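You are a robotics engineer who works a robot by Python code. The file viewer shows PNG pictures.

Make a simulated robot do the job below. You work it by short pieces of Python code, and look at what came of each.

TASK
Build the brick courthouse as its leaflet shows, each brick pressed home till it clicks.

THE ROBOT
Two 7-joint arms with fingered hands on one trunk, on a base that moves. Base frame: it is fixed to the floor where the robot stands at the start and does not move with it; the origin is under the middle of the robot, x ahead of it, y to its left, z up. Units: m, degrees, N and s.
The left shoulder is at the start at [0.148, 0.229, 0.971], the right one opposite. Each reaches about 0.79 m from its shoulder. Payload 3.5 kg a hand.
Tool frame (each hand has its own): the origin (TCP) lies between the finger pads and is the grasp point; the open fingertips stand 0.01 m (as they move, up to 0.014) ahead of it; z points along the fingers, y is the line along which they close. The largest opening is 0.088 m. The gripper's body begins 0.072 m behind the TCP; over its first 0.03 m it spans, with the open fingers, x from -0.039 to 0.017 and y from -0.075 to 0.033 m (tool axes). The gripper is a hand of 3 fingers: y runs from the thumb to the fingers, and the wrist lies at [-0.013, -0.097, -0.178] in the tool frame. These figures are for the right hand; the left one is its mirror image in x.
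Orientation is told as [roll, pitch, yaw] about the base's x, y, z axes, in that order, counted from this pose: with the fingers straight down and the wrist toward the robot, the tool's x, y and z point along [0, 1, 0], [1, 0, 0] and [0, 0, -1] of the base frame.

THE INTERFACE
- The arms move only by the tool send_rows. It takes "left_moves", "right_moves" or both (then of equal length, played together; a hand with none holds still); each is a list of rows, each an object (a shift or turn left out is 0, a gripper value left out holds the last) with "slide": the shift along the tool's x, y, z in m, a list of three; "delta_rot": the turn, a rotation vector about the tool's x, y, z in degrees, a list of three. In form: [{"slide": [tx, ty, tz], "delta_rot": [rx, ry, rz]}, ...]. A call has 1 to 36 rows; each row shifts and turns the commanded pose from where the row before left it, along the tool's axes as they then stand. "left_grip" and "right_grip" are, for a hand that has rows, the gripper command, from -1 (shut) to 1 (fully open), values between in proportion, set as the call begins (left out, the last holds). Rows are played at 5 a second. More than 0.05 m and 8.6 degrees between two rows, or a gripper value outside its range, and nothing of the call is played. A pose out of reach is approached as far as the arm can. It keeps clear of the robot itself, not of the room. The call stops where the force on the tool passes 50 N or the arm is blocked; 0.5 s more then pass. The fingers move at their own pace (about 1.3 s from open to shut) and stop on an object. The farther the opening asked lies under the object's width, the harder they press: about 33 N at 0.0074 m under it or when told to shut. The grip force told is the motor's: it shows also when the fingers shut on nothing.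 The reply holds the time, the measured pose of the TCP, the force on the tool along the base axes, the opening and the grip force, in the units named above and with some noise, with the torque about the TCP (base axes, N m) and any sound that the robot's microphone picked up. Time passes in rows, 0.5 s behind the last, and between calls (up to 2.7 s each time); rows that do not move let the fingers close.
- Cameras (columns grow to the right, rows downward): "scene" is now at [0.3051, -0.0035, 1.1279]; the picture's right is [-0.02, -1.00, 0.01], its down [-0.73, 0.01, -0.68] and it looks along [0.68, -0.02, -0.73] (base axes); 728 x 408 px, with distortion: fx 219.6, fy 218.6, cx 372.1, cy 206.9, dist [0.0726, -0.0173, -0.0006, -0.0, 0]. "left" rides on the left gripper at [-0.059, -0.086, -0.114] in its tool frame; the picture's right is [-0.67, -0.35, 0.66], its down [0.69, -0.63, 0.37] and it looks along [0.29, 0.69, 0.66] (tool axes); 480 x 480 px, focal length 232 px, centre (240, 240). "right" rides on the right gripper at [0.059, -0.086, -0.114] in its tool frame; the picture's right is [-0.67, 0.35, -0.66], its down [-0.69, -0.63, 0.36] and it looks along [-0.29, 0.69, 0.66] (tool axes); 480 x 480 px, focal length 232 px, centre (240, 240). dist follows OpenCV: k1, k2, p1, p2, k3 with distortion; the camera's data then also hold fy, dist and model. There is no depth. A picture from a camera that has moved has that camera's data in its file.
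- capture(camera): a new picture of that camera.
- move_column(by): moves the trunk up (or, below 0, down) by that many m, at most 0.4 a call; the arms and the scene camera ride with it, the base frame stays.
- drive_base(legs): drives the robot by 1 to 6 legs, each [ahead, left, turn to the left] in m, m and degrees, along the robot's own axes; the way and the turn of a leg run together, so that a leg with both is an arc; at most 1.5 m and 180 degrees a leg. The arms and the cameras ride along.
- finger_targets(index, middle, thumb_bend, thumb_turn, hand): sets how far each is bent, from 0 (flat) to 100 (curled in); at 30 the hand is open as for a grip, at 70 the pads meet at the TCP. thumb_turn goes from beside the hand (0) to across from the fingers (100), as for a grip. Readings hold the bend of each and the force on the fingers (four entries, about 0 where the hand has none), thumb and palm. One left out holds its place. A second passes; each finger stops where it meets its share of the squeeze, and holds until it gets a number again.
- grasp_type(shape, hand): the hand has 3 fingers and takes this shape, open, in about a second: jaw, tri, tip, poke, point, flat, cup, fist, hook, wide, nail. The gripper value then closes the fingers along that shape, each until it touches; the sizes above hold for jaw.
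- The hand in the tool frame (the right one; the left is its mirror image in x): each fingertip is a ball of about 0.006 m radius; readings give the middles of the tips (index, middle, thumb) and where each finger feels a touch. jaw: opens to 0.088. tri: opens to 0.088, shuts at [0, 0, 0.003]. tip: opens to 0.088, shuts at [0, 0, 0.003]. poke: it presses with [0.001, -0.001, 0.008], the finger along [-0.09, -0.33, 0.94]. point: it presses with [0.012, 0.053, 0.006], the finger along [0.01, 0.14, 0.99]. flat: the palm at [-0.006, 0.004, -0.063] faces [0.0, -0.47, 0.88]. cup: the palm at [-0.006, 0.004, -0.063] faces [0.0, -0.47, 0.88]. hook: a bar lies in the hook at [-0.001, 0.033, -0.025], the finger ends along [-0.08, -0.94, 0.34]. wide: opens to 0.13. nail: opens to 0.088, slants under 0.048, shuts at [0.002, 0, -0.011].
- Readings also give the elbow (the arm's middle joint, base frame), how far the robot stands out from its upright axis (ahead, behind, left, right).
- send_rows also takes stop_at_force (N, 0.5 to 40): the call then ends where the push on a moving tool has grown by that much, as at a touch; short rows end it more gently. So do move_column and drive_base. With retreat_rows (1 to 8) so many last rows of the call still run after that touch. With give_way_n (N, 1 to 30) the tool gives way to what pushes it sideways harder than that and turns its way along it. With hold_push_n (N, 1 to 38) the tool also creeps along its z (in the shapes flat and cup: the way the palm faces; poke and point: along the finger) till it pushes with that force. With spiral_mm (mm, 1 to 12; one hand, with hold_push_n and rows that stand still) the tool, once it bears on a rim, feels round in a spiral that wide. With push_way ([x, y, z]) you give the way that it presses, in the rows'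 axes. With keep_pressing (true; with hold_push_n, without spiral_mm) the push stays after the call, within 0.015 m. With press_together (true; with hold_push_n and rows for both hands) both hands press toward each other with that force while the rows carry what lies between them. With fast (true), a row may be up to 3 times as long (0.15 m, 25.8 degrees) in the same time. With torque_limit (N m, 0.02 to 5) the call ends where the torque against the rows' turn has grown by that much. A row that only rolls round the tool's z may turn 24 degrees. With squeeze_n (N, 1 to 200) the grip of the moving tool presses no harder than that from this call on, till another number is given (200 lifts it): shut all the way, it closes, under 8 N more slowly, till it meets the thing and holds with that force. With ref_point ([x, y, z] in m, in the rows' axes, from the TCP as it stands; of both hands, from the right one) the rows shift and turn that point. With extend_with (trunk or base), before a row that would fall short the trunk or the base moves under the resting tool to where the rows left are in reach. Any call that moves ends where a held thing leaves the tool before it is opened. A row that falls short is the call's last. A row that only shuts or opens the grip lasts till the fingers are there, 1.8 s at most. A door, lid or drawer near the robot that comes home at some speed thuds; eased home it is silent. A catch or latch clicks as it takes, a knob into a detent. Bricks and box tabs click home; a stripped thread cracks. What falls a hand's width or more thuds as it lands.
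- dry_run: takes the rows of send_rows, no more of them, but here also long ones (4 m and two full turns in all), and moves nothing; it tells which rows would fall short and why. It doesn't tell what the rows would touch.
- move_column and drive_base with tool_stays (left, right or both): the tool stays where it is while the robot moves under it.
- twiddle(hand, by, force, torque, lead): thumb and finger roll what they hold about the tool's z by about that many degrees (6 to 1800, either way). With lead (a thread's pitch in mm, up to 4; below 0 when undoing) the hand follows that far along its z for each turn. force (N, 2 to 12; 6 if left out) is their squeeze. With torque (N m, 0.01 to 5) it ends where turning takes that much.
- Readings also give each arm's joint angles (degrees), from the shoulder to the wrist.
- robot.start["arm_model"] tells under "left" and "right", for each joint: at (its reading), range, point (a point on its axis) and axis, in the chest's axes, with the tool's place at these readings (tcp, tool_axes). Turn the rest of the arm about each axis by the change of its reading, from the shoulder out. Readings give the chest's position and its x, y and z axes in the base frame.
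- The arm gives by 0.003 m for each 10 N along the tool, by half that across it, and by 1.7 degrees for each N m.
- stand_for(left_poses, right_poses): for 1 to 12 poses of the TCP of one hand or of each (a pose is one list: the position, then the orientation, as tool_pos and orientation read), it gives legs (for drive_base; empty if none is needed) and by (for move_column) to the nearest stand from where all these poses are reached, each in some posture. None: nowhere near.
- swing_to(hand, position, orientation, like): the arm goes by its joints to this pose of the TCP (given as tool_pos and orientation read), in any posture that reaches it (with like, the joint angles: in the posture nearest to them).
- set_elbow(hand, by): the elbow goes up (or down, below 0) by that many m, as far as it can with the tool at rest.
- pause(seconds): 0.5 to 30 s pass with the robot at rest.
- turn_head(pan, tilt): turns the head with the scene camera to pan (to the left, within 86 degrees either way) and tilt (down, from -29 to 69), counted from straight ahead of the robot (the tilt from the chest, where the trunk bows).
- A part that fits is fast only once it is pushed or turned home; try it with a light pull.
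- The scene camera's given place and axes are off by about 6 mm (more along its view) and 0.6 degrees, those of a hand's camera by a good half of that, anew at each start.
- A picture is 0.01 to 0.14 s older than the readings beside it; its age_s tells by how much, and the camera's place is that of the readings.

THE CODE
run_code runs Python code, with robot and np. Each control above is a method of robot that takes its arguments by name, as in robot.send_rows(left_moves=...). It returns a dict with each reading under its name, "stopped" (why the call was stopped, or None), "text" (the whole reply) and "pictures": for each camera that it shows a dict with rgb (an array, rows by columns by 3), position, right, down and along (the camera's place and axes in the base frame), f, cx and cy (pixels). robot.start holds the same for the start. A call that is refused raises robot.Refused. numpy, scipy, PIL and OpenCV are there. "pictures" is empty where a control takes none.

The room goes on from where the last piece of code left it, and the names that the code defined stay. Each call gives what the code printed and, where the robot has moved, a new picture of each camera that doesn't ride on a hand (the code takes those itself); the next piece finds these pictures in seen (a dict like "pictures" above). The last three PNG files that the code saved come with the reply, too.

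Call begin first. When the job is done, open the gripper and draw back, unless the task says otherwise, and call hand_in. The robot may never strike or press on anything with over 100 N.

Request:
begin()

```text
The code runs in /workdir/runs/start0.
time: 0.0
left_tool_pos: [0.4642, -0.0534, 1.0936]
left_orientation: [-0.1, 0.0, 0.0]
left_ft_force: [-0.7, -0.2, 1.0]
left_moment: [0.0, 0.01, -0.02]
left_opening: 0.0877
left_grip_force: 0.0
left_shape: jaw
left_bend: [30.0, 30.0, 30.0, 97.0]
left_finger forces: [0.0, 0.0, 0.1, 0.0, 0.0, 0.0]
left_fingertips: [[-0.0049, 0.0492, 0.0023], [0.009, 0.0497, 0.0026], [-0.0004, -0.0499, 0.0013]]
left_joint angles: [170.0, 41.7, -89.3, 89.3, -106.2, 110.3, -134.2]
left_elbow: [0.3143, 0.2383, 1.221]
right_tool_pos: [0.3987, -0.3953, 1.1265]
right_orientation: [0.2, 0.0, 0.0]
right_ft_force: [0.5, -0.3, 0.1]
right_moment: [0.03, 0.04, 0.0]
right_opening: 0.0875
right_grip_force: 0.0
right_shape: jaw
right_bend: [30.0, 30.0, 30.0, 97.0]
right_finger forces: [0.0, 0.0, 0.0, 0.0, 0.0, 0.1]
right_fingertips: [[0.0056, 0.0487, 0.0015], [-0.009, 0.05, 0.0032], [-0.0002, -0.0501, 0.0011]]
right_joint angles: [75.0, 140.3, -12.4, 98.2, 164.3, -106.5, 48.9]
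right_elbow: [0.0767, -0.4594, 1.1325]
trunk travel left (down, up): [-0.054, 0.401]
robot x, y, heading: [-0.0005, -0.0014, -0.1]
stands out: [0.528, 0.247, 0.299, 0.535]
chest position: [0.0968, -0.0014, 0.9522]
chest axes: [[0.9118, 0.0006, -0.4107], [0.0, 1.0, 0.0015], [0.4107, -0.0013, 0.9118]]
head pan, tilt: [-1.1, 23.0]
at 0 s; pictures: scene
```

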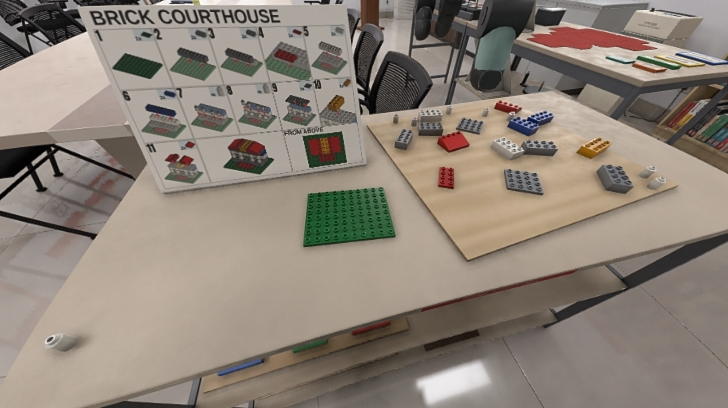

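```python
from PIL import Image
import cv2, json
print(robot.start.keys())
for k,v in robot.start.items():
    if k not in('pictures','text'): print(k, v)
def save(p,name,scale=1,crop=None):
    im=Image.fromarray(np.asarray(p['rgb']).astype(np.uint8))
    if crop: im=im.crop(crop)
    if scale!=1: im=im.resize((int(im.width*scale),int(im.height*scale)),Image.LANCZOS)
    im.save(name)
r=robot.capture(camera='scene'); print(r.keys()); p=r['pictures']['scene']; print({k:v for k,v in p.items() if k!='rgb'})
save(p,'s.png',2.5)
r=robot.capture(camera='left'); save(r['pictures']['left'],'l.png',2)
print({k:v for k,v in r['pictures']['left'].items() if k!='rgb'})
r=robot.capture(camera='right'); save(r['pictures']['right'],'r.png',2)
```

```text
dict_keys(['stopped', 'text', 'time', 'left_tool_pos', 'left_orientation', 'left_ft_force', 'left_moment', 'left_opening', 'left_grip_force', 'left_shape', 'left_bend', 'left_finger forces', 'left_fingertips', 'left_joint angles', 'left_elbow', 'right_tool_pos', 'right_orientation', 'right_ft_force', 'right_moment', 'right_opening', 'right_grip_force', 'right_shape', 'right_bend', 'right_finger forces', 'right_fingertips', 'right_joint angles', 'right_elbow', 'trunk travel left (down, up)', 'robot x, y, heading', 'stands out', 'chest position', 'chest axes', 'head pan, tilt', 'pictures', 'arm_model'])
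stopped None
time 0.0
left_tool_pos [0.4642, -0.0534, 1.0936]
left_orientation [-0.1, 0.0, 0.0]
left_ft_force [-0.7, -0.2, 1.0]
left_moment [0.0, 0.01, -0.02]
left_opening 0.0877
left_grip_force 0.0
left_shape jaw
left_bend [30.0, 30.0, 30.0, 97.0]
left_finger forces [0.0, 0.0, 0.1, 0.0, 0.0, 0.0]
left_fingertips [[-0.0049, 0.0492, 0.0023], [0.009, 0.0497, 0.0026], [-0.0004, -0.0499, 0.0013]]
left_joint angles [170.0, 41.7, -89.3, 89.3, -106.2, 110.3, -134.2]
left_elbow [0.3143, 0.2383, 1.221]
right_tool_pos [0.3987, -0.3953, 1.1265]
right_orientation [0.2, 0.0, 0.0]
right_ft_force [0.5, -0.3, 0.1]
right_moment [0.03, 0.04, 0.0]
right_opening 0.0875
right_grip_force 0.0
right_shape jaw
right_bend [30.0, 30.0, 30.0, 97.0]
right_finger forces [0.0, 0.0, 0.0, 0.0, 0.0, 0.1]
right_fingertips [[0.0056, 0.0487, 0.0015], [-0.009, 0.05, 0.0032], [-0.0002, -0.0501, 0.0011]]
right_joint angles [75.0, 140.3, -12.4, 98.2, 164.3, -106.5, 48.9]
right_elbow [0.0767, -0.4594, 1.1325]
trunk travel left (down, up) [-0.054, 0.401]
robot x, y, heading [-0.0005, -0.0014, -0.1]
stands out [0.528, 0.247, 0.299, 0.535]
chest position [0.0968, -0.0014, 0.9522]
chest axes [[0.9118, 0.0006, -0.4107], [0.0, 1.0, 0.0015], [0.4107, -0.0013, 0.9118]]
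head pan, tilt [-1.1, 23.0]
arm_model {'left': {'at': [169.96, 41.73, -89.34, 89.32, -106.23, 110.28, -134.21], 'range': [[-66.0, 170.0], [-23.0, 147.0], [-147.0, 147.0], [2.0, 144.0], [-164.0, 164.0], [-164.0, 164.0], [-172.0, 172.0]], 'point': [[0.0361, 0.1744, -0.0002], [0.0395, 0.2301, 0.0375], [0.0535, 0.2422, 0.126], [0.0878, 0.2417, 0.3359], [0.0979, 0.1555, 0.3767], [0.11, -0.0367, 0.4033], [0.1583, -0.0368, 0.377]], 'axis': [[0.0006, -0.9557, -0.2942], [-0.9854, -0.0507, 0.1628], [-0.1548, -0.1334, -0.9789], [0.9861, 0.0394, -0.1614], [-0.0619, 0.9886, -0.137], [-0.1415, 0.6056, 0.7831], [-0.8779, 0.0015, 0.4789]], 'slides': [False, False, False, False, False, False, False], 'tcp': [0.2716, -0.0498, 0.2814], 'tool_axes': [[0.0005, 1.0, -0.0022], [0.9108, 0.0005, 0.4129], [0.4129, -0.0023, -0.9108]]}, 'right': {'at': [75.04, 140.32, -12.4, 98.23, 164.26, -106.54, 48.9], 'range': [[-66.0, 170.0], [-23.0, 147.0], [-147.0, 147.0], [2.0, 144.0], [-164.0, 164.0], [-164.0, 164.0], [-172.0, 172.0]], 'point': [[0.0359, -0.1716, 0.0003], [0.0551, -0.2347, 0.0146], [0.0072, -0.3031, 0.049], [-0.0923, -0.4583, 0.1552], [-0.0605, -0.4555, 0.2456], [0.0355, -0.4048, 0.4068], [0.0838, -0.4049, 0.3805]], 'axis': [[-0.0017, -0.9549, 0.2968], [-0.2548, -0.2866, -0.9236], [-0.53, -0.7575, 0.3812], [-0.7352, 0.6345, 0.2385], [0.4941, 0.2608, 0.8294], [0.751, -0.5693, 0.3347], [0.8781, -0.0015, -0.4784]], 'slides': [False, False, False, False, False, False, False], 'tcp': [0.1972, -0.3924, 0.2849], 'tool_axes': [[0.0008, 1.0, -0.0017], [0.9106, 0.0, 0.4134], [0.4134, -0.0019, -0.9106]]}}
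dict_keys(['stopped', 'text', 'taken', 'pictures'])
{'position': array([ 0.3051, -0.0035,  1.1279]), 'right': array([-0.017 , -0.9998,  0.0062]), 'down': array([-0.7344,  0.0083, -0.6786]), 'along': array([ 0.6785, -0.0161, -0.7345]), 'f': 219.6, 'cx': 372.1, 'cy': 206.9, 'fy': 218.6, 'dist': array([ 0.0726, -0.0173, -0.0006, -0.    ,  0.    ]), 'model': 'radial', 'age_s': 0.114}
{'position': array([ 0.3791, -0.1124,  1.2086]), 'right': array([-0.3495, -0.6687, -0.6563]), 'down': array([-0.6299,  0.6863, -0.3638]), 'along': array([ 0.6936,  0.2862, -0.661 ]), 'f': 232.4, 'cx': 240.0, 'cy': 240.0, 'age_s': 0.12}
at 0 s; pictures: s.png, l.png, r.png
```

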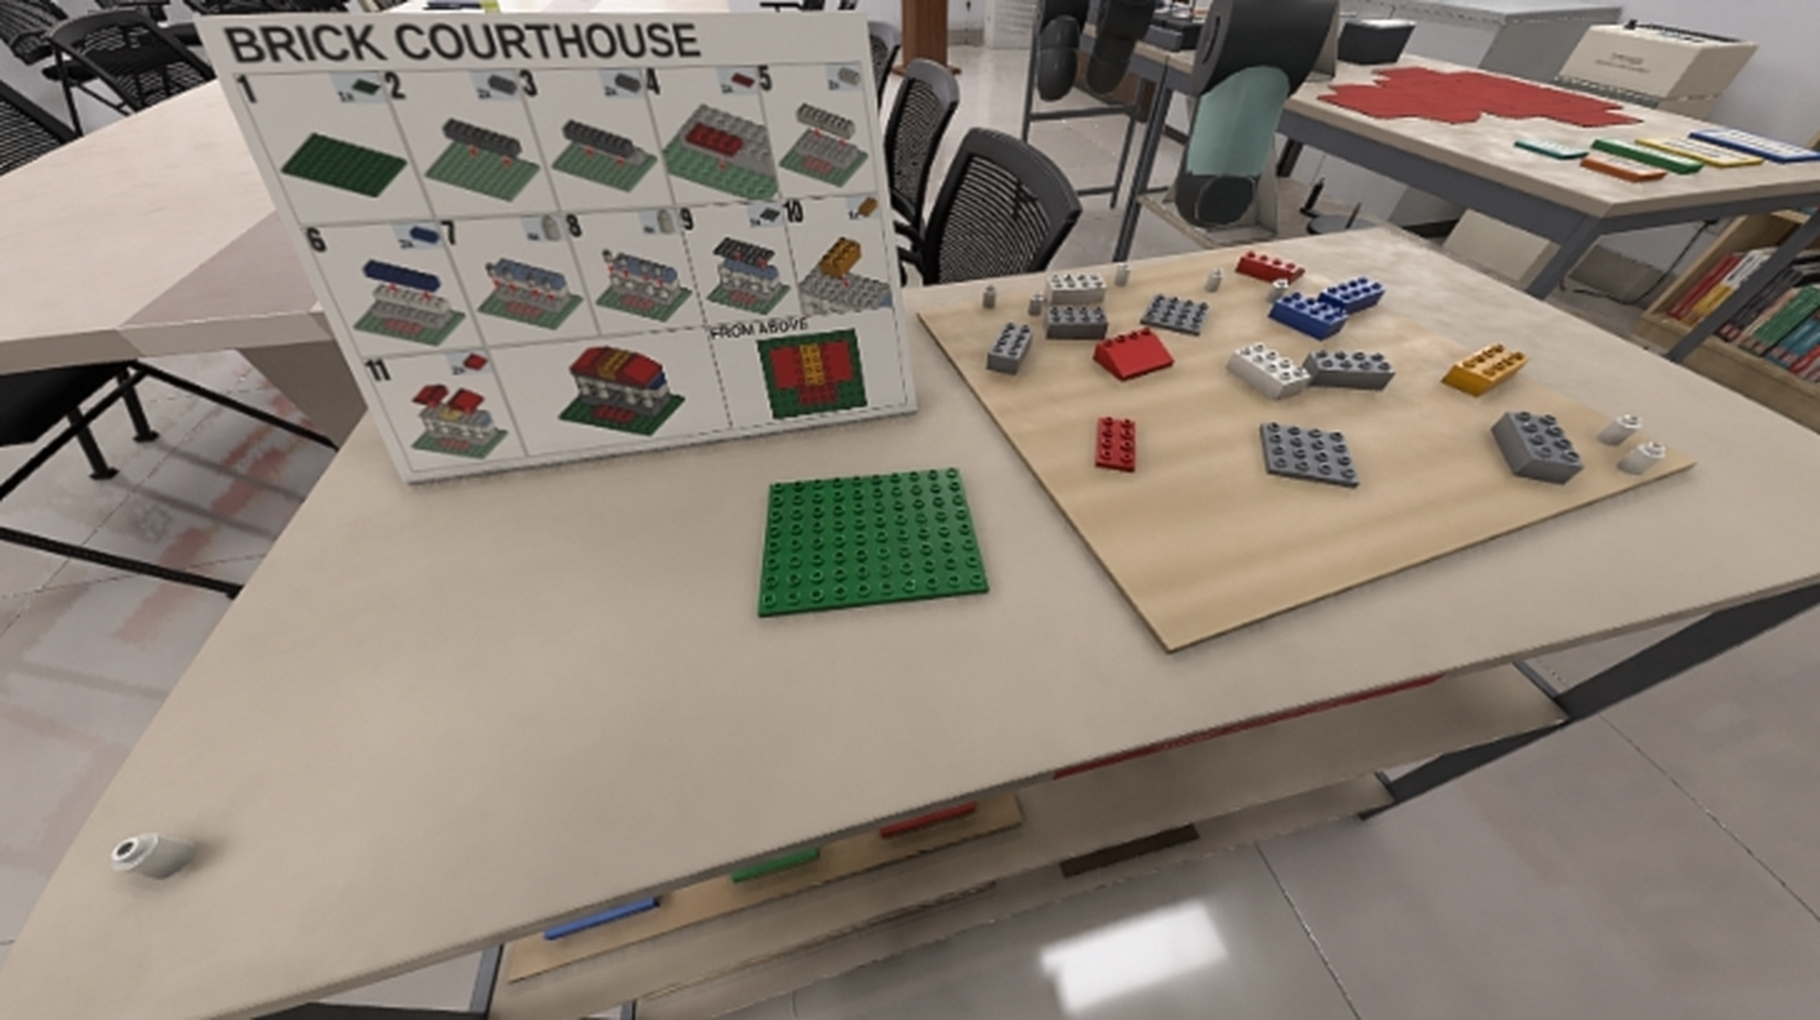

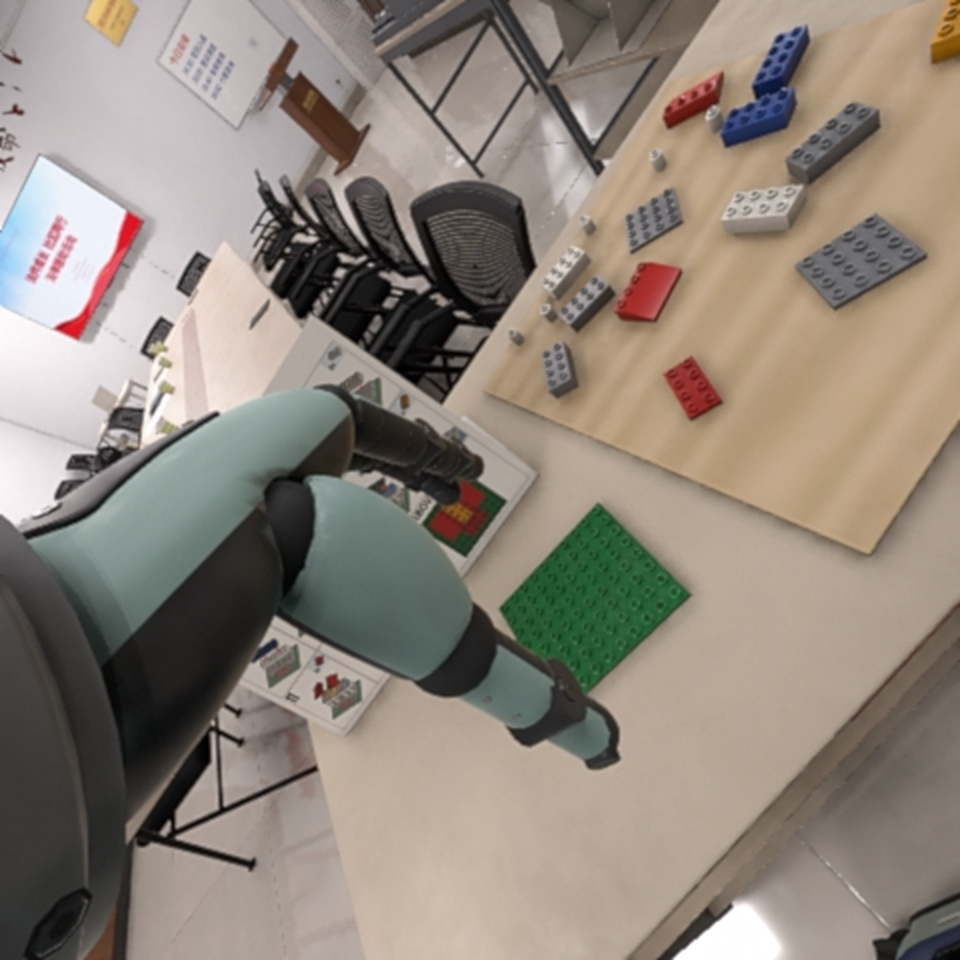

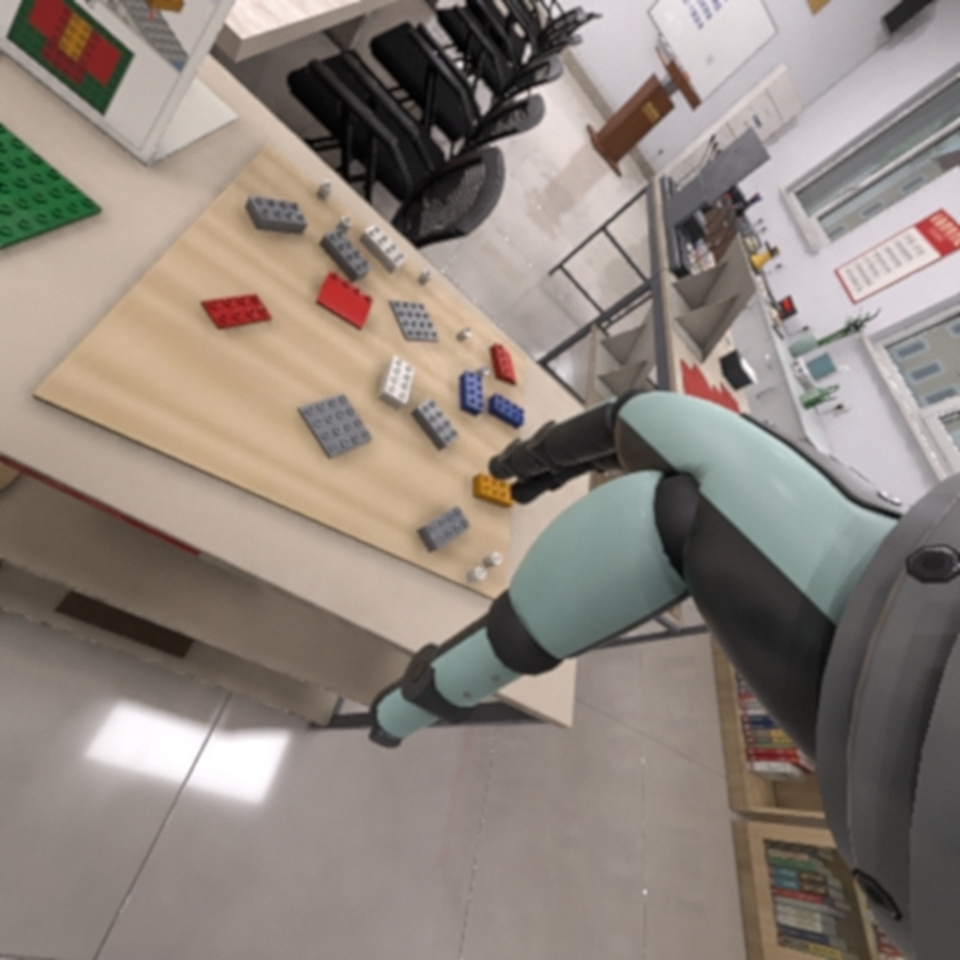

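```python
from scipy.spatial.transform import Rotation as Rot
def cap(c): return robot.capture(camera=c)['pictures'][c]
def Kd(p):
    K=np.array([[p['f'],0,p['cx']],[0,p.get('fy',p['f']),p['cy']],[0,0,1.]])
    d=np.array(p.get('dist',np.zeros(5)),float)
    return K,d
def Rc(p): return np.stack([p['right'],p['down'],p['along']],1)
def ray(p,uv):
    K,d=Kd(p)
    n=cv2.undistortPointsIter(np.array(uv,float).reshape(-1,1,2),K,d,None,None,(3,50,1e-9)).reshape(-1,2)
    v=np.c_[n,np.ones(len(n))]@Rc(p).T
    v/=np.linalg.norm(v,axis=1)[:,None]
    return v if np.ndim(uv)>1 else v[0]
def proj(p,X):
    K,d=Kd(p); X=np.array(X,float)
    Y=(X.reshape(-1,3)-p['position'])@Rc(p)
    uv=cv2.projectPoints(Y,np.zeros(3),np.zeros(3),K,d)[0].reshape(-1,2)
    return uv if X.ndim>1 else uv[0]
def onz(p,uv,z):
    v=ray(p,uv); t=(z-p['position'][2])/v[...,2]
    return p['position']+v*np.asarray(t)[...,None]
def tri(obs):
    A=np.zeros((3,3));b=np.zeros(3)
    for p,uv in obs:
        v=ray(p,uv);M=np.eye(3)-np.outer(v,v);A+=M;b+=M@p['position']
    X=np.linalg.solve(A,b)
    return X,[np.round(proj(p,X)-uv,1) for p,uv in obs]
S0=cap('scene');L0=cap('left');R0=cap('right')
np.set_printoptions(precision=4,suppress=True,linewidth=160)
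print('board near corner',tri([(S0,(1170/2.5,651/2.5)),(L0,(870/2,553/2)),(R0,(35/2,397/2))]))
print('board far-left corner',tri([(S0,(918/2.5,314/2.5)),(L0,(486/2,391/2)),(R0,(268/2,149/2))]))
print('plate far right',tri([(S0,(958/2.5,469/2.5)),(L0,(598/2,504/2)),(R0,(0,125/2))][:2]))
print('plate near right',tri([(S0,(988/2.5,590/2.5)),(L0,(690/2,595/2))]))
print('leaflet br',tri([(S0,(916/2.5,410/2.5)),(L0,(538/2,474/2)),(R0,(148/2,160/2))]))
print('leaflet bl',tri([(S0,(408/2.5,484/2.5)),(L0,(345/2,733/2))]))
print('leaflet tr',tri([(S0,(866/2.5,12/2.5)),(L0,(313/2,316/2))]))
```

```text
board near corner (array([ 0.4793, -0.1647,  0.8056]), [array([1.6, 2.1]), array([-3.5, -2. ]), array([-1.3, -0.1])])
board far-left corner (array([ 0.9474, -0.0064,  0.7924]), [array([1.6, 2.4]), array([-1.8,  0. ]), array([ 0.3, -1.2])])
plate far right (array([ 0.6518, -0.0378,  0.8097]), [array([1.3, 1.1]), array([-1.8,  0. ])])
plate near right (array([ 0.5256, -0.0517,  0.8106]), [array([1.3, 1.2]), array([-2. , -0.2])])
leaflet br (array([ 0.7507, -0.0017,  0.7991]), [array([1.1, 0.9]), array([-2.1, -0.8]), array([-1.1,  0.7])])
leaflet bl (array([0.6698, 0.4371, 0.7798]), [array([0.6, 0.3]), array([-0.4,  0.1])])
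leaflet tr (array([0.9015, 0.0332, 1.0631]), [array([1.7, 2.5]), array([-2.2,  0.1])])
at 0 s; pictures: none, as the robot has not moved
```

```python
RB=np.array([[0,1,0],[1,0,0],[0,0,-1.]]).T
def o2R(o): return Rot.from_euler('xyz',o,degrees=True).as_matrix()@RB
def R2o(R): return Rot.from_matrix(R@RB.T).as_euler('xyz',degrees=True)
ST=dict(robot.start)
def upd(r):
    global ST
    for k,v in r.items():
        if k!='pictures': ST[k]=v
    return r
def pose(h): return np.array(ST[h+'_tool_pos'],float),o2R(ST[h+'_orientation'])
def mkrows(p0,R0,p1,R1,step=0.04,astep=8.0,nmin=1):
    d=np.array(p1)-p0; rv=Rot.from_matrix(R0.T@R1).as_rotvec()
    n=max(nmin,int(np.ceil(np.linalg.norm(d)/step)),int(np.ceil(np.degrees(np.linalg.norm(rv))/astep)))
    rows=[];R=R0.copy();dR=Rot.from_rotvec(rv/n).as_matrix()
    for i in range(n):
        rows.append({'slide':(R.T@d/n).tolist(),'delta_rot':np.degrees(rv/n).tolist()});R=R@dR
    return rows
def send(h,rows,grip=None,**kw):
    a={h+'_moves':rows}
    if grip is not None:a[h+'_grip']=grip
    return upd(robot.send_rows(**a,**kw))
def dry(h,p,o):
    p0,R0_=pose(h)
    rows=mkrows(p0,R0_,p,o2R(o))
    return robot.dry_run(**{h+'_moves':rows[:36]})['text']
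def brief(h):
    return f"{h} p={np.array(ST[h+'_tool_pos'])} o={ST[h+'_orientation']} F={ST[h+'_ft_force']} M={ST[h+'_moment']} open={ST[h+'_opening']} gf={ST[h+'_grip_force']} j={ST[h+'_joint angles']} stop={ST['stopped']}"
def go(h,p,o=None,step=0.04,astep=8.0,**kw):
    p0,R0_=pose(h); R1=R0_ if o is None else (o2R(o) if np.ndim(o)==1 else o)
    rows=mkrows(p0,R0_,p,R1,step,astep)
    for i in range(0,len(rows),36):
        r=send(h,rows[i:i+36],**kw)
        if r['stopped']: print('STOP',r['stopped']);break
    return r
print(dry('left',[0.62,0.10,0.98],[0,0,0]))
print(dry('left',[0.58,0.30,0.98],[0,0,0]))
print(robot.stand_for(left_poses=[[0.62,0.10,0.98,0,0,0],[0.58,0.3,0.98,0,0,0]])['text'])
```

```text
every row is in reach
left fingertips at the last pose, as now bent (base frame): [[0.668, 0.097, 0.98], [0.669, 0.111, 0.979], [0.569, 0.102, 0.981]]
every row is in reach
left fingertips at the last pose, as now bent (base frame): [[0.628, 0.297, 0.981], [0.629, 0.311, 0.98], [0.529, 0.302, 0.982]]
legs: []
by: 0.0
at 0 s; pictures: scene
```

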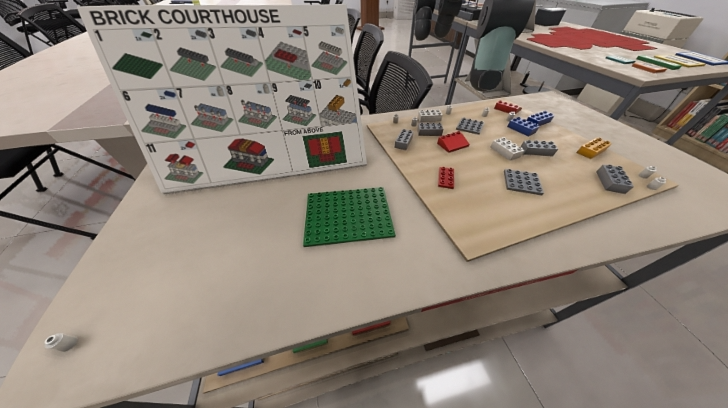

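```python
upd(robot.grasp_type(shape='fist',hand='left'))
go('left',[0.62,0.22,0.99],[0,0,10]); print(brief('left'))
L1=cap('left'); save(L1,'l.png',2.5)
```

```text
left p=[0.6165 0.2244 0.9932] o=[-0.1, -0.1, 9.9] F=[-0.5, 0.8, 0.8] M=[-0.01, -0.04, -0.02] open=0.0 gf=0.0 j=[144.0, 78.9, -90.8, 101.3, -122.8, 99.1, -147.8] stop=None
at 5 s; pictures: scene, l.png
```

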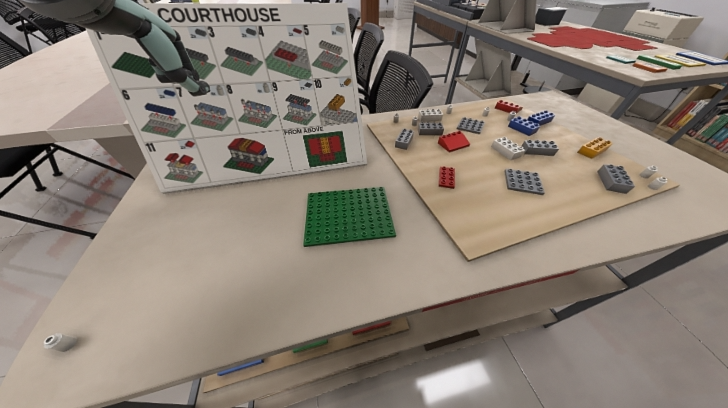

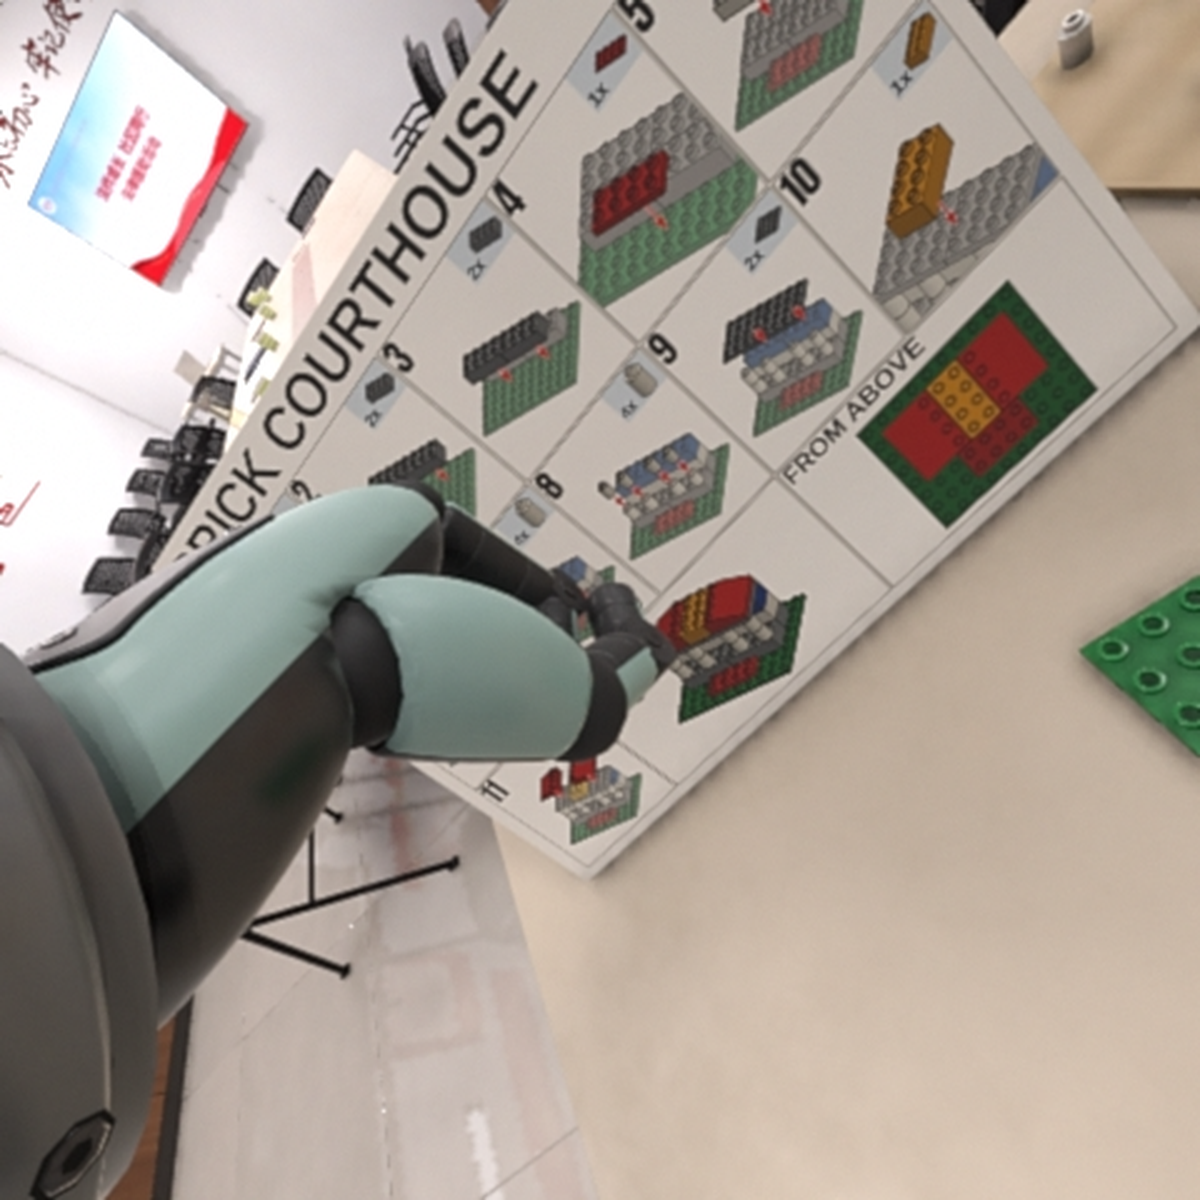

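```python
S1=seen['scene']
br=tri([(L1,(1198/2.5,325/2.5)),(L0,(538/2,474/2)),(R0,(148/2,160/2))]);print(br)
bl=tri([(L1,(590/2.5,880/2.5)),(L0,(345/2,733/2)),(S0,(408/2.5,484/2.5))]);print(bl)
n4=tri([(L1,(497/2.5,183/2.5)),(S0,(642/2.5,66/2.5))]);print(n4)
n9=tri([(L1,(640/2.5,340/2.5)),(S0,(679/2.5,206/2.5))]);print(n9)
n2=tri([(L1,(385/2.5,347/2.5)),(S0,(518/2.5,68/2.5))]);print(n2)
print(upd(robot.pause(seconds=0.5))['text'])
```

```text
(array([ 0.7393, -0.0081,  0.808 ]), [array([-1.2, -1.6]), array([-0.3, -1.1]), array([-2.3,  0.7])])
(array([0.6499, 0.4076, 0.8015]), [array([-1.5, -0.4]), array([0.3, 1.8]), array([ 2.6, -0.7])])
(array([0.776 , 0.1739, 1.0527]), [array([0.8, 1.4]), array([-0. , -0.8])])
(array([0.7719, 0.1752, 0.9748]), [array([0.3, 2.8]), array([ 0.7, -1.3])])
(array([0.7397, 0.2314, 1.0567]), [array([1.6, 3.3]), array([ 0.3, -2. ])])
time: 5.1
left_tool_pos: [0.6167, 0.2244, 0.993]
left_orientation: [-0.1, -0.1, 9.9]
left_ft_force: [0.5, 0.2, 0.1]
left_mean force: [0.08, -0.08, -0.02]
left_moment: [0.0, 0.0, 0.0]
left_opening: 0.0
left_grip_force: 0.0
left_shape: fist
left_bend: [100.0, 100.0, 86.0, 85.0]
left_finger forces: [0.0, 0.1, 0.1, 0.0, 0.0, 0.0]
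left_fingertips: [[-0.0054, -0.004, -0.0477], [0.0085, -0.0064, -0.0495], [-0.0165, 0.0149, -0.0156]]
left_joint angles: [143.9, 78.9, -90.8, 101.3, -122.8, 99.1, -147.8]
left_elbow: [0.3273, 0.4295, 1.1105]
right_tool_pos: [0.3976, -0.396, 1.1279]
right_orientation: [0.2, 0.1, 0.0]
right_ft_force: [0.5, 0.6, 0.1]
right_mean force: [-0.32, -0.37, -0.07]
right_moment: [-0.01, 0.03, 0.06]
right_opening: 0.0876
right_grip_force: 0.2
right_shape: jaw
right_bend: [30.0, 30.0, 30.0, 97.0]
right_finger forces: [0.1, 0.0, 0.0, 0.1, 0.0, 0.0]
right_fingertips: [[0.0056, 0.0487, 0.0015], [-0.009, 0.05, 0.0032], [-0.0002, -0.0501, 0.0011]]
right_joint angles: [75.1, 140.4, -12.5, 98.1, 164.5, -106.7, 48.9]
right_elbow: [0.0753, -0.4587, 1.1279]
trunk travel left (down, up): [-0.054, 0.401]
robot x, y, heading: [-0.0005, -0.0014, -0.1]
stands out: [0.653, 0.247, 0.501, 0.533]
chest position: [0.098, 0.0002, 0.9519]
chest axes: [[0.9113, 0.0002, -0.4118], [0.0, 1.0, 0.0004], [0.4118, -0.0004, 0.9113]]
head pan, tilt: [-1.1, 23.0]
at 5 s; pictures: scene
```

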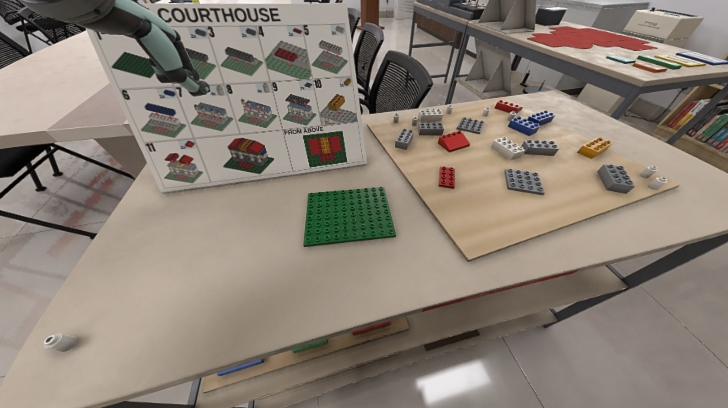

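```python
LB=np.array([0.650,0.408,0.803]);u_=np.array([0.739,-0.008,0.803])-LB;LW=np.linalg.norm(u_);u_/=LW
back=np.array([-u_[1],u_[0],0]);lean=np.radians(16);v_=back*np.sin(lean)+np.array([0,0,np.cos(lean)]);n_=np.cross(u_,v_)
print(u_,v_,n_,LW)
def rect(p,u0,u1,v0,v1,ppm=4000,off=0):
    us=np.arange(u0,u1,1/ppm);vs=np.arange(v1,v0,-1/ppm)
    U,V=np.meshgrid(us,vs);X=LB+U[...,None]*u_+V[...,None]*v_+off*n_
    Y=(X-p['position'])@Rc(p)
    if 'dist' in p: uv=proj(p,X.reshape(-1,3)).reshape(*U.shape,2)
    else: uv=Y[...,:2]/np.maximum(Y[...,2:],1e-4)*p['f']+[p['cx'],p['cy']]
    return cv2.remap(np.asarray(p['rgb']).astype(np.uint8),uv[...,0].astype(np.float32),uv[...,1].astype(np.float32),cv2.INTER_CUBIC)
Image.fromarray(rect(L1,-0.02,0.45,-0.01,0.32,3000)).save('a.png')
CAML=np.array([-0.059,-0.086,-0.114]);CAMR=np.array([0.059,-0.086,-0.114])
def viewpose(u,v,d,o):
    R=o2R(o);c=LB+u*u_+v*v_+d*n_;p=c-R@CAML
    pts=np.array([[x,0.035,z] for x in(-.024,.024) for z in(-.01,-.109)])@R.T+p
    return p,((pts-LB)@n_).min(),pts[:,2].min()
for u,v in[(0.33,0.22),(0.2,0.22),(0.07,0.22),(0.07,0.12),(0.33,0.12)]:
    p,c,zm=viewpose(u,v,0.17,[0,0,30]);print(p,c,zm,dry('left',p,[0,0,30]).split('\n')[0])
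```

```text
[ 0.2092 -0.9779  0.    ] [0.2695 0.0577 0.9613] [-0.94   -0.2011  0.2756] 0.42541391608643925
[0.6635 0.1579 0.9473] 0.04102044936370981 0.9573359235953199 every row is in reach
[0.6363 0.285  0.9473] 0.04102044936370987 0.9573359235953199 every row is in reach
[0.6091 0.4121 0.9473] 0.041020449363709716 0.9573359235953199 every row is in reach
[0.5822 0.4064 0.8512] 0.04102044936370972 0.8612097540014882 every row is in reach
[0.6366 0.1521 0.8512] 0.04102044936370982 0.8612097540014882 every row is in reach
at 5 s; pictures: scene, a.png
```

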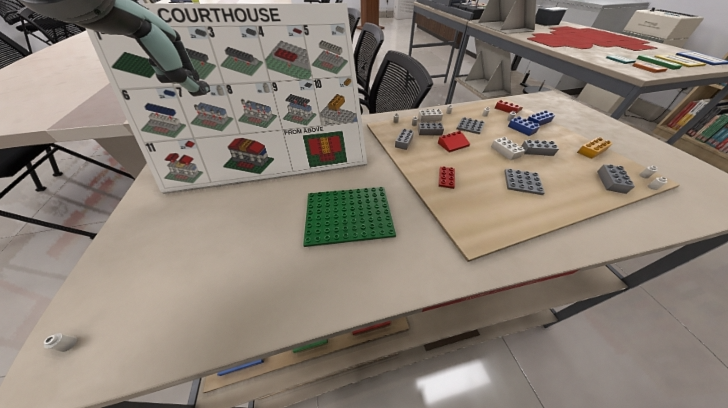

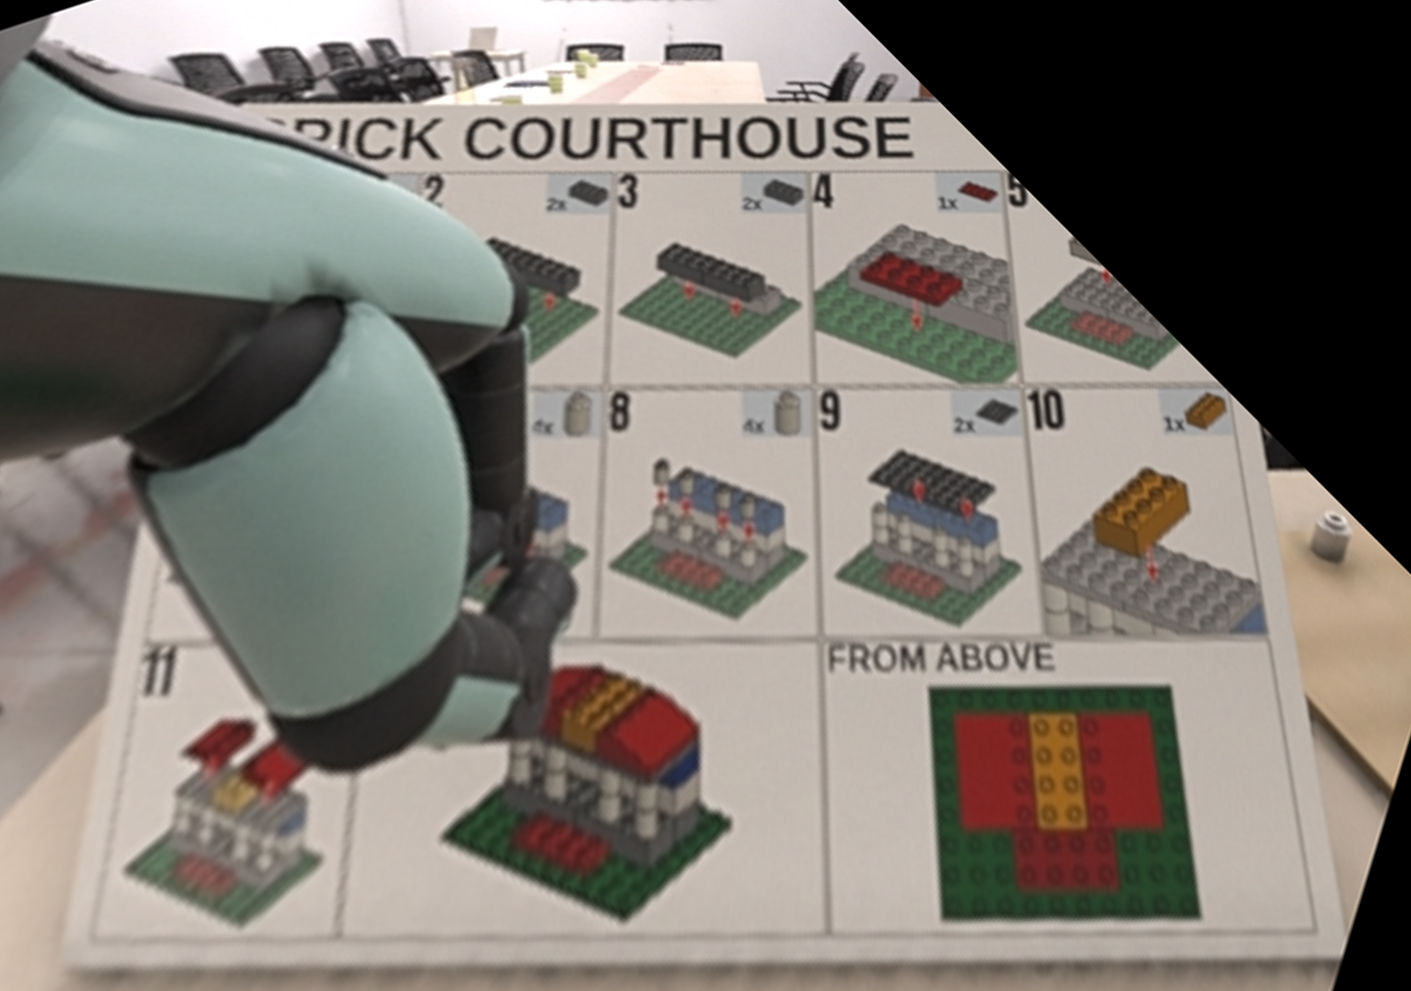

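```python
from scipy.optimize import least_squares
def a2X(x,y): return LB+(-0.02+x/3000)*u_+(0.32-y/3000)*v_
lines=[[a2X(1317,930),a2X(1230,390)],[a2X(829,932),a2X(811,172)],[a2X(92,938),a2X(150,640)],[a2X(597,635),a2X(615,172)]]
c=L1['position']
def res(l):
    v=back*np.sin(l[0])+np.array([0,0,np.cos(l[0])]);n=np.cross(u_,v);out=[]
    for ln in lines:
        q=[c+(X-c)*((LB-c)@n)/((X-c)@n) for X in ln]
        out.append((q[0]-q[1])@u_)
    return np.array(out)-np.mean(out)
s=least_squares(res,[0.4]);print(np.degrees(s.x),s.fun)
lean=s.x[0];v_=back*np.sin(lean)+np.array([0,0,np.cos(lean)]);n_=np.cross(u_,v_)
Image.fromarray(rect(L1,-0.02,0.45,-0.01,0.34,3000)).save('a.png')
for u,v in[(0.30,0.24),(0.17,0.24),(0.04,0.24),(0.04,0.14),(0.30,0.14)]:
    p,cl,zm=viewpose(u,v,0.18,[0,0,30]);print(p,cl,zm,dry('left',p,[0,0,30]).split('\n')[0])
```

```text
[30.2431] [-0.0003  0.0001 -0.0012  0.0014]
[0.7239 0.2015 0.987 ] 0.03746575305190944 0.9969956403745758 every row is in reach
[0.6967 0.3286 0.987 ] 0.03746575305190948 0.9969956403745758 every row is in reach
[0.6695 0.4557 0.987 ] 0.03746575305190935 0.9969956403745758 every row is in reach
[0.6202 0.4452 0.9006] 0.03746575305190942 0.9106059805348271 every row is in reach
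[0.6746 0.191  0.9006] 0.03746575305190951 0.9106059805348271 every row is in reach
at 5 s; pictures: scene, a.png
```

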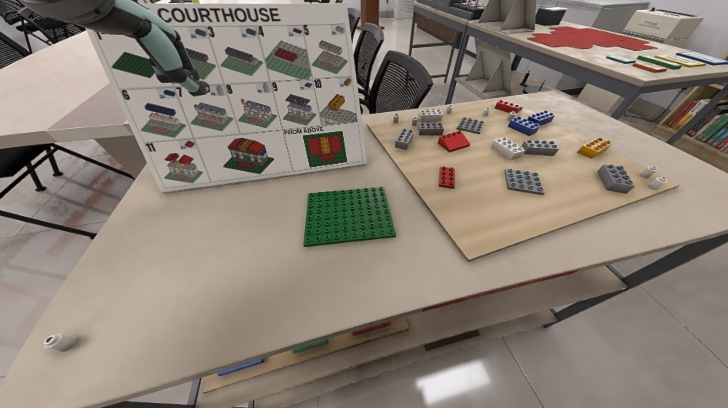

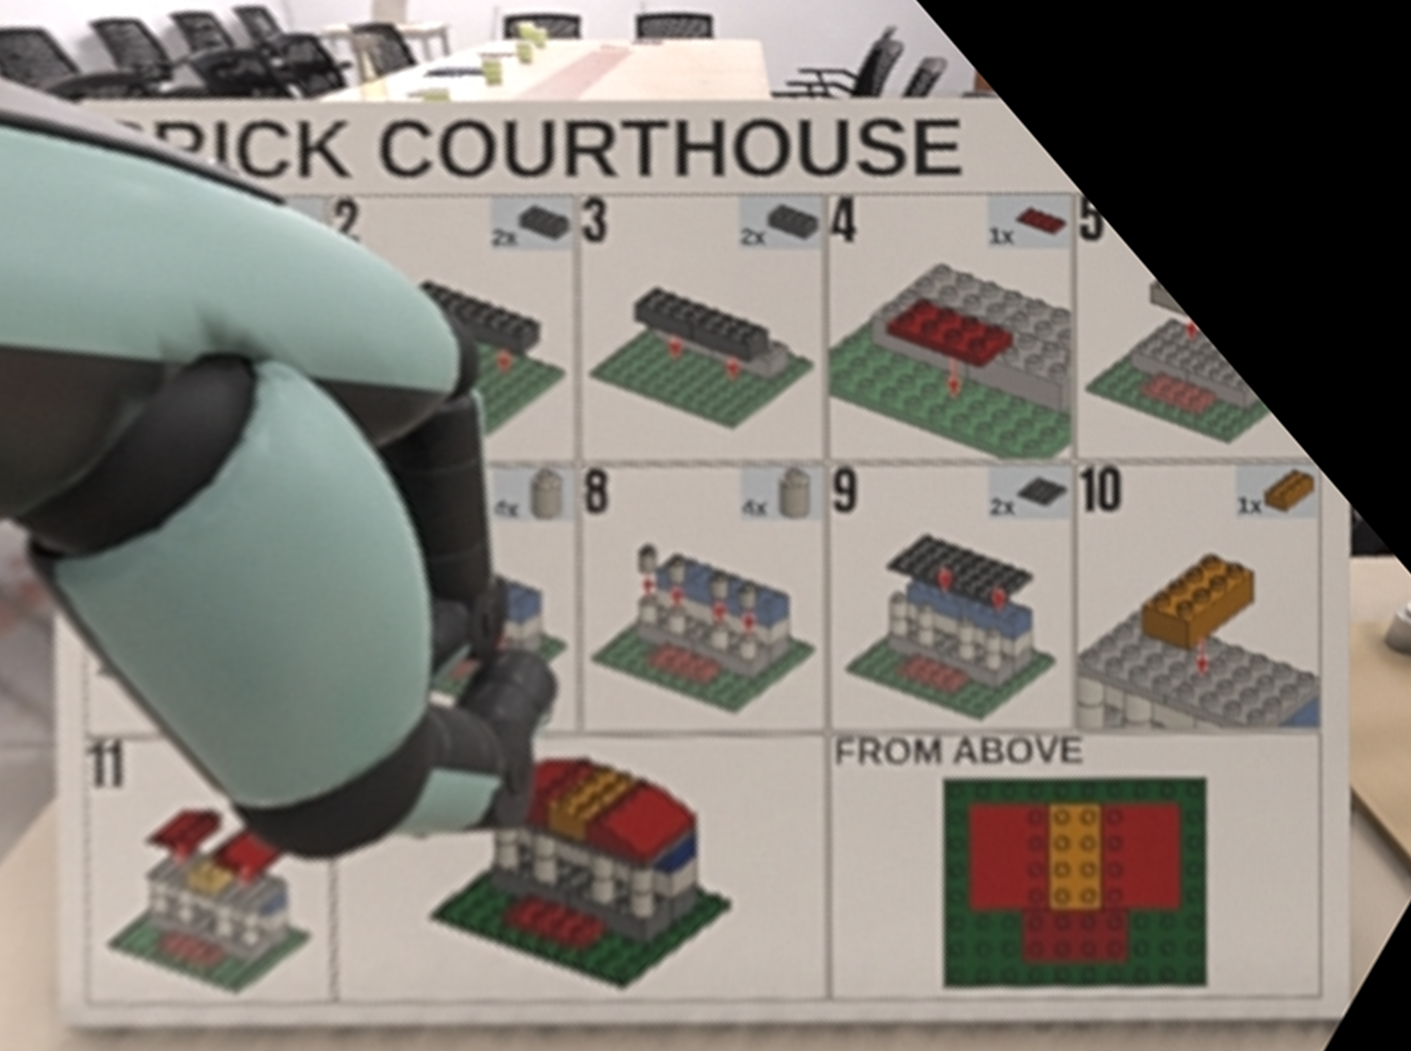

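```python
def capn(c,n=4):
    ps=[cap(c) for _ in range(n)]
    p=dict(ps[-1]);p['rgb']=np.mean([np.asarray(q['rgb'],float) for q in ps],0).round().astype(np.uint8)
    for k in('position','right','down','along'):p[k]=np.mean([q[k] for q in ps],0)
    return p
LV={}
for i,(u,v) in enumerate([(0.29,0.20),(0.16,0.20),(0.03,0.20)]):
    p,cl,zm=viewpose(u,v,0.18,[0,0,30])
    go('left',p,[0,0,30],stop_at_force=None) if False else go('left',p,[0,0,30])
    print(brief('left'))
    LV[i]=capn('left')
    Image.fromarray(rect(LV[i],u-0.04,u+0.16,0.08,0.29,6000)).save(f'v{i}.png')
```

```text
left p=[0.7026 0.2029 0.9525] o=[0.2, 0.4, 30.0] F=[0.5, -0.2, 0.4] M=[-0.03, -0.01, 0.02] open=0.0 gf=0.0 j=[138.9, 60.3, -96.0, 79.1, -129.8, 102.2, -135.4] stop=None
left p=[0.6763 0.3353 0.9511] o=[-0.2, -0.4, 29.9] F=[0.5, -0.2, -0.1] M=[0.01, 0.01, 0.02] open=0.0 gf=0.0 j=[137.6, 80.5, -96.7, 88.3, -129.2, 96.4, -143.0] stop=None
left p=[0.6457 0.4642 0.9541] o=[0.0, 0.2, 30.4] F=[0.2, 0.4, -0.6] M=[0.02, -0.01, -0.01] open=0.0 gf=0.1 j=[135.5, 94.5, -96.1, 84.1, -125.6, 91.5, -158.6] stop=None
at 9 s; pictures: scene, v0.png, v1.png, v2.png
```

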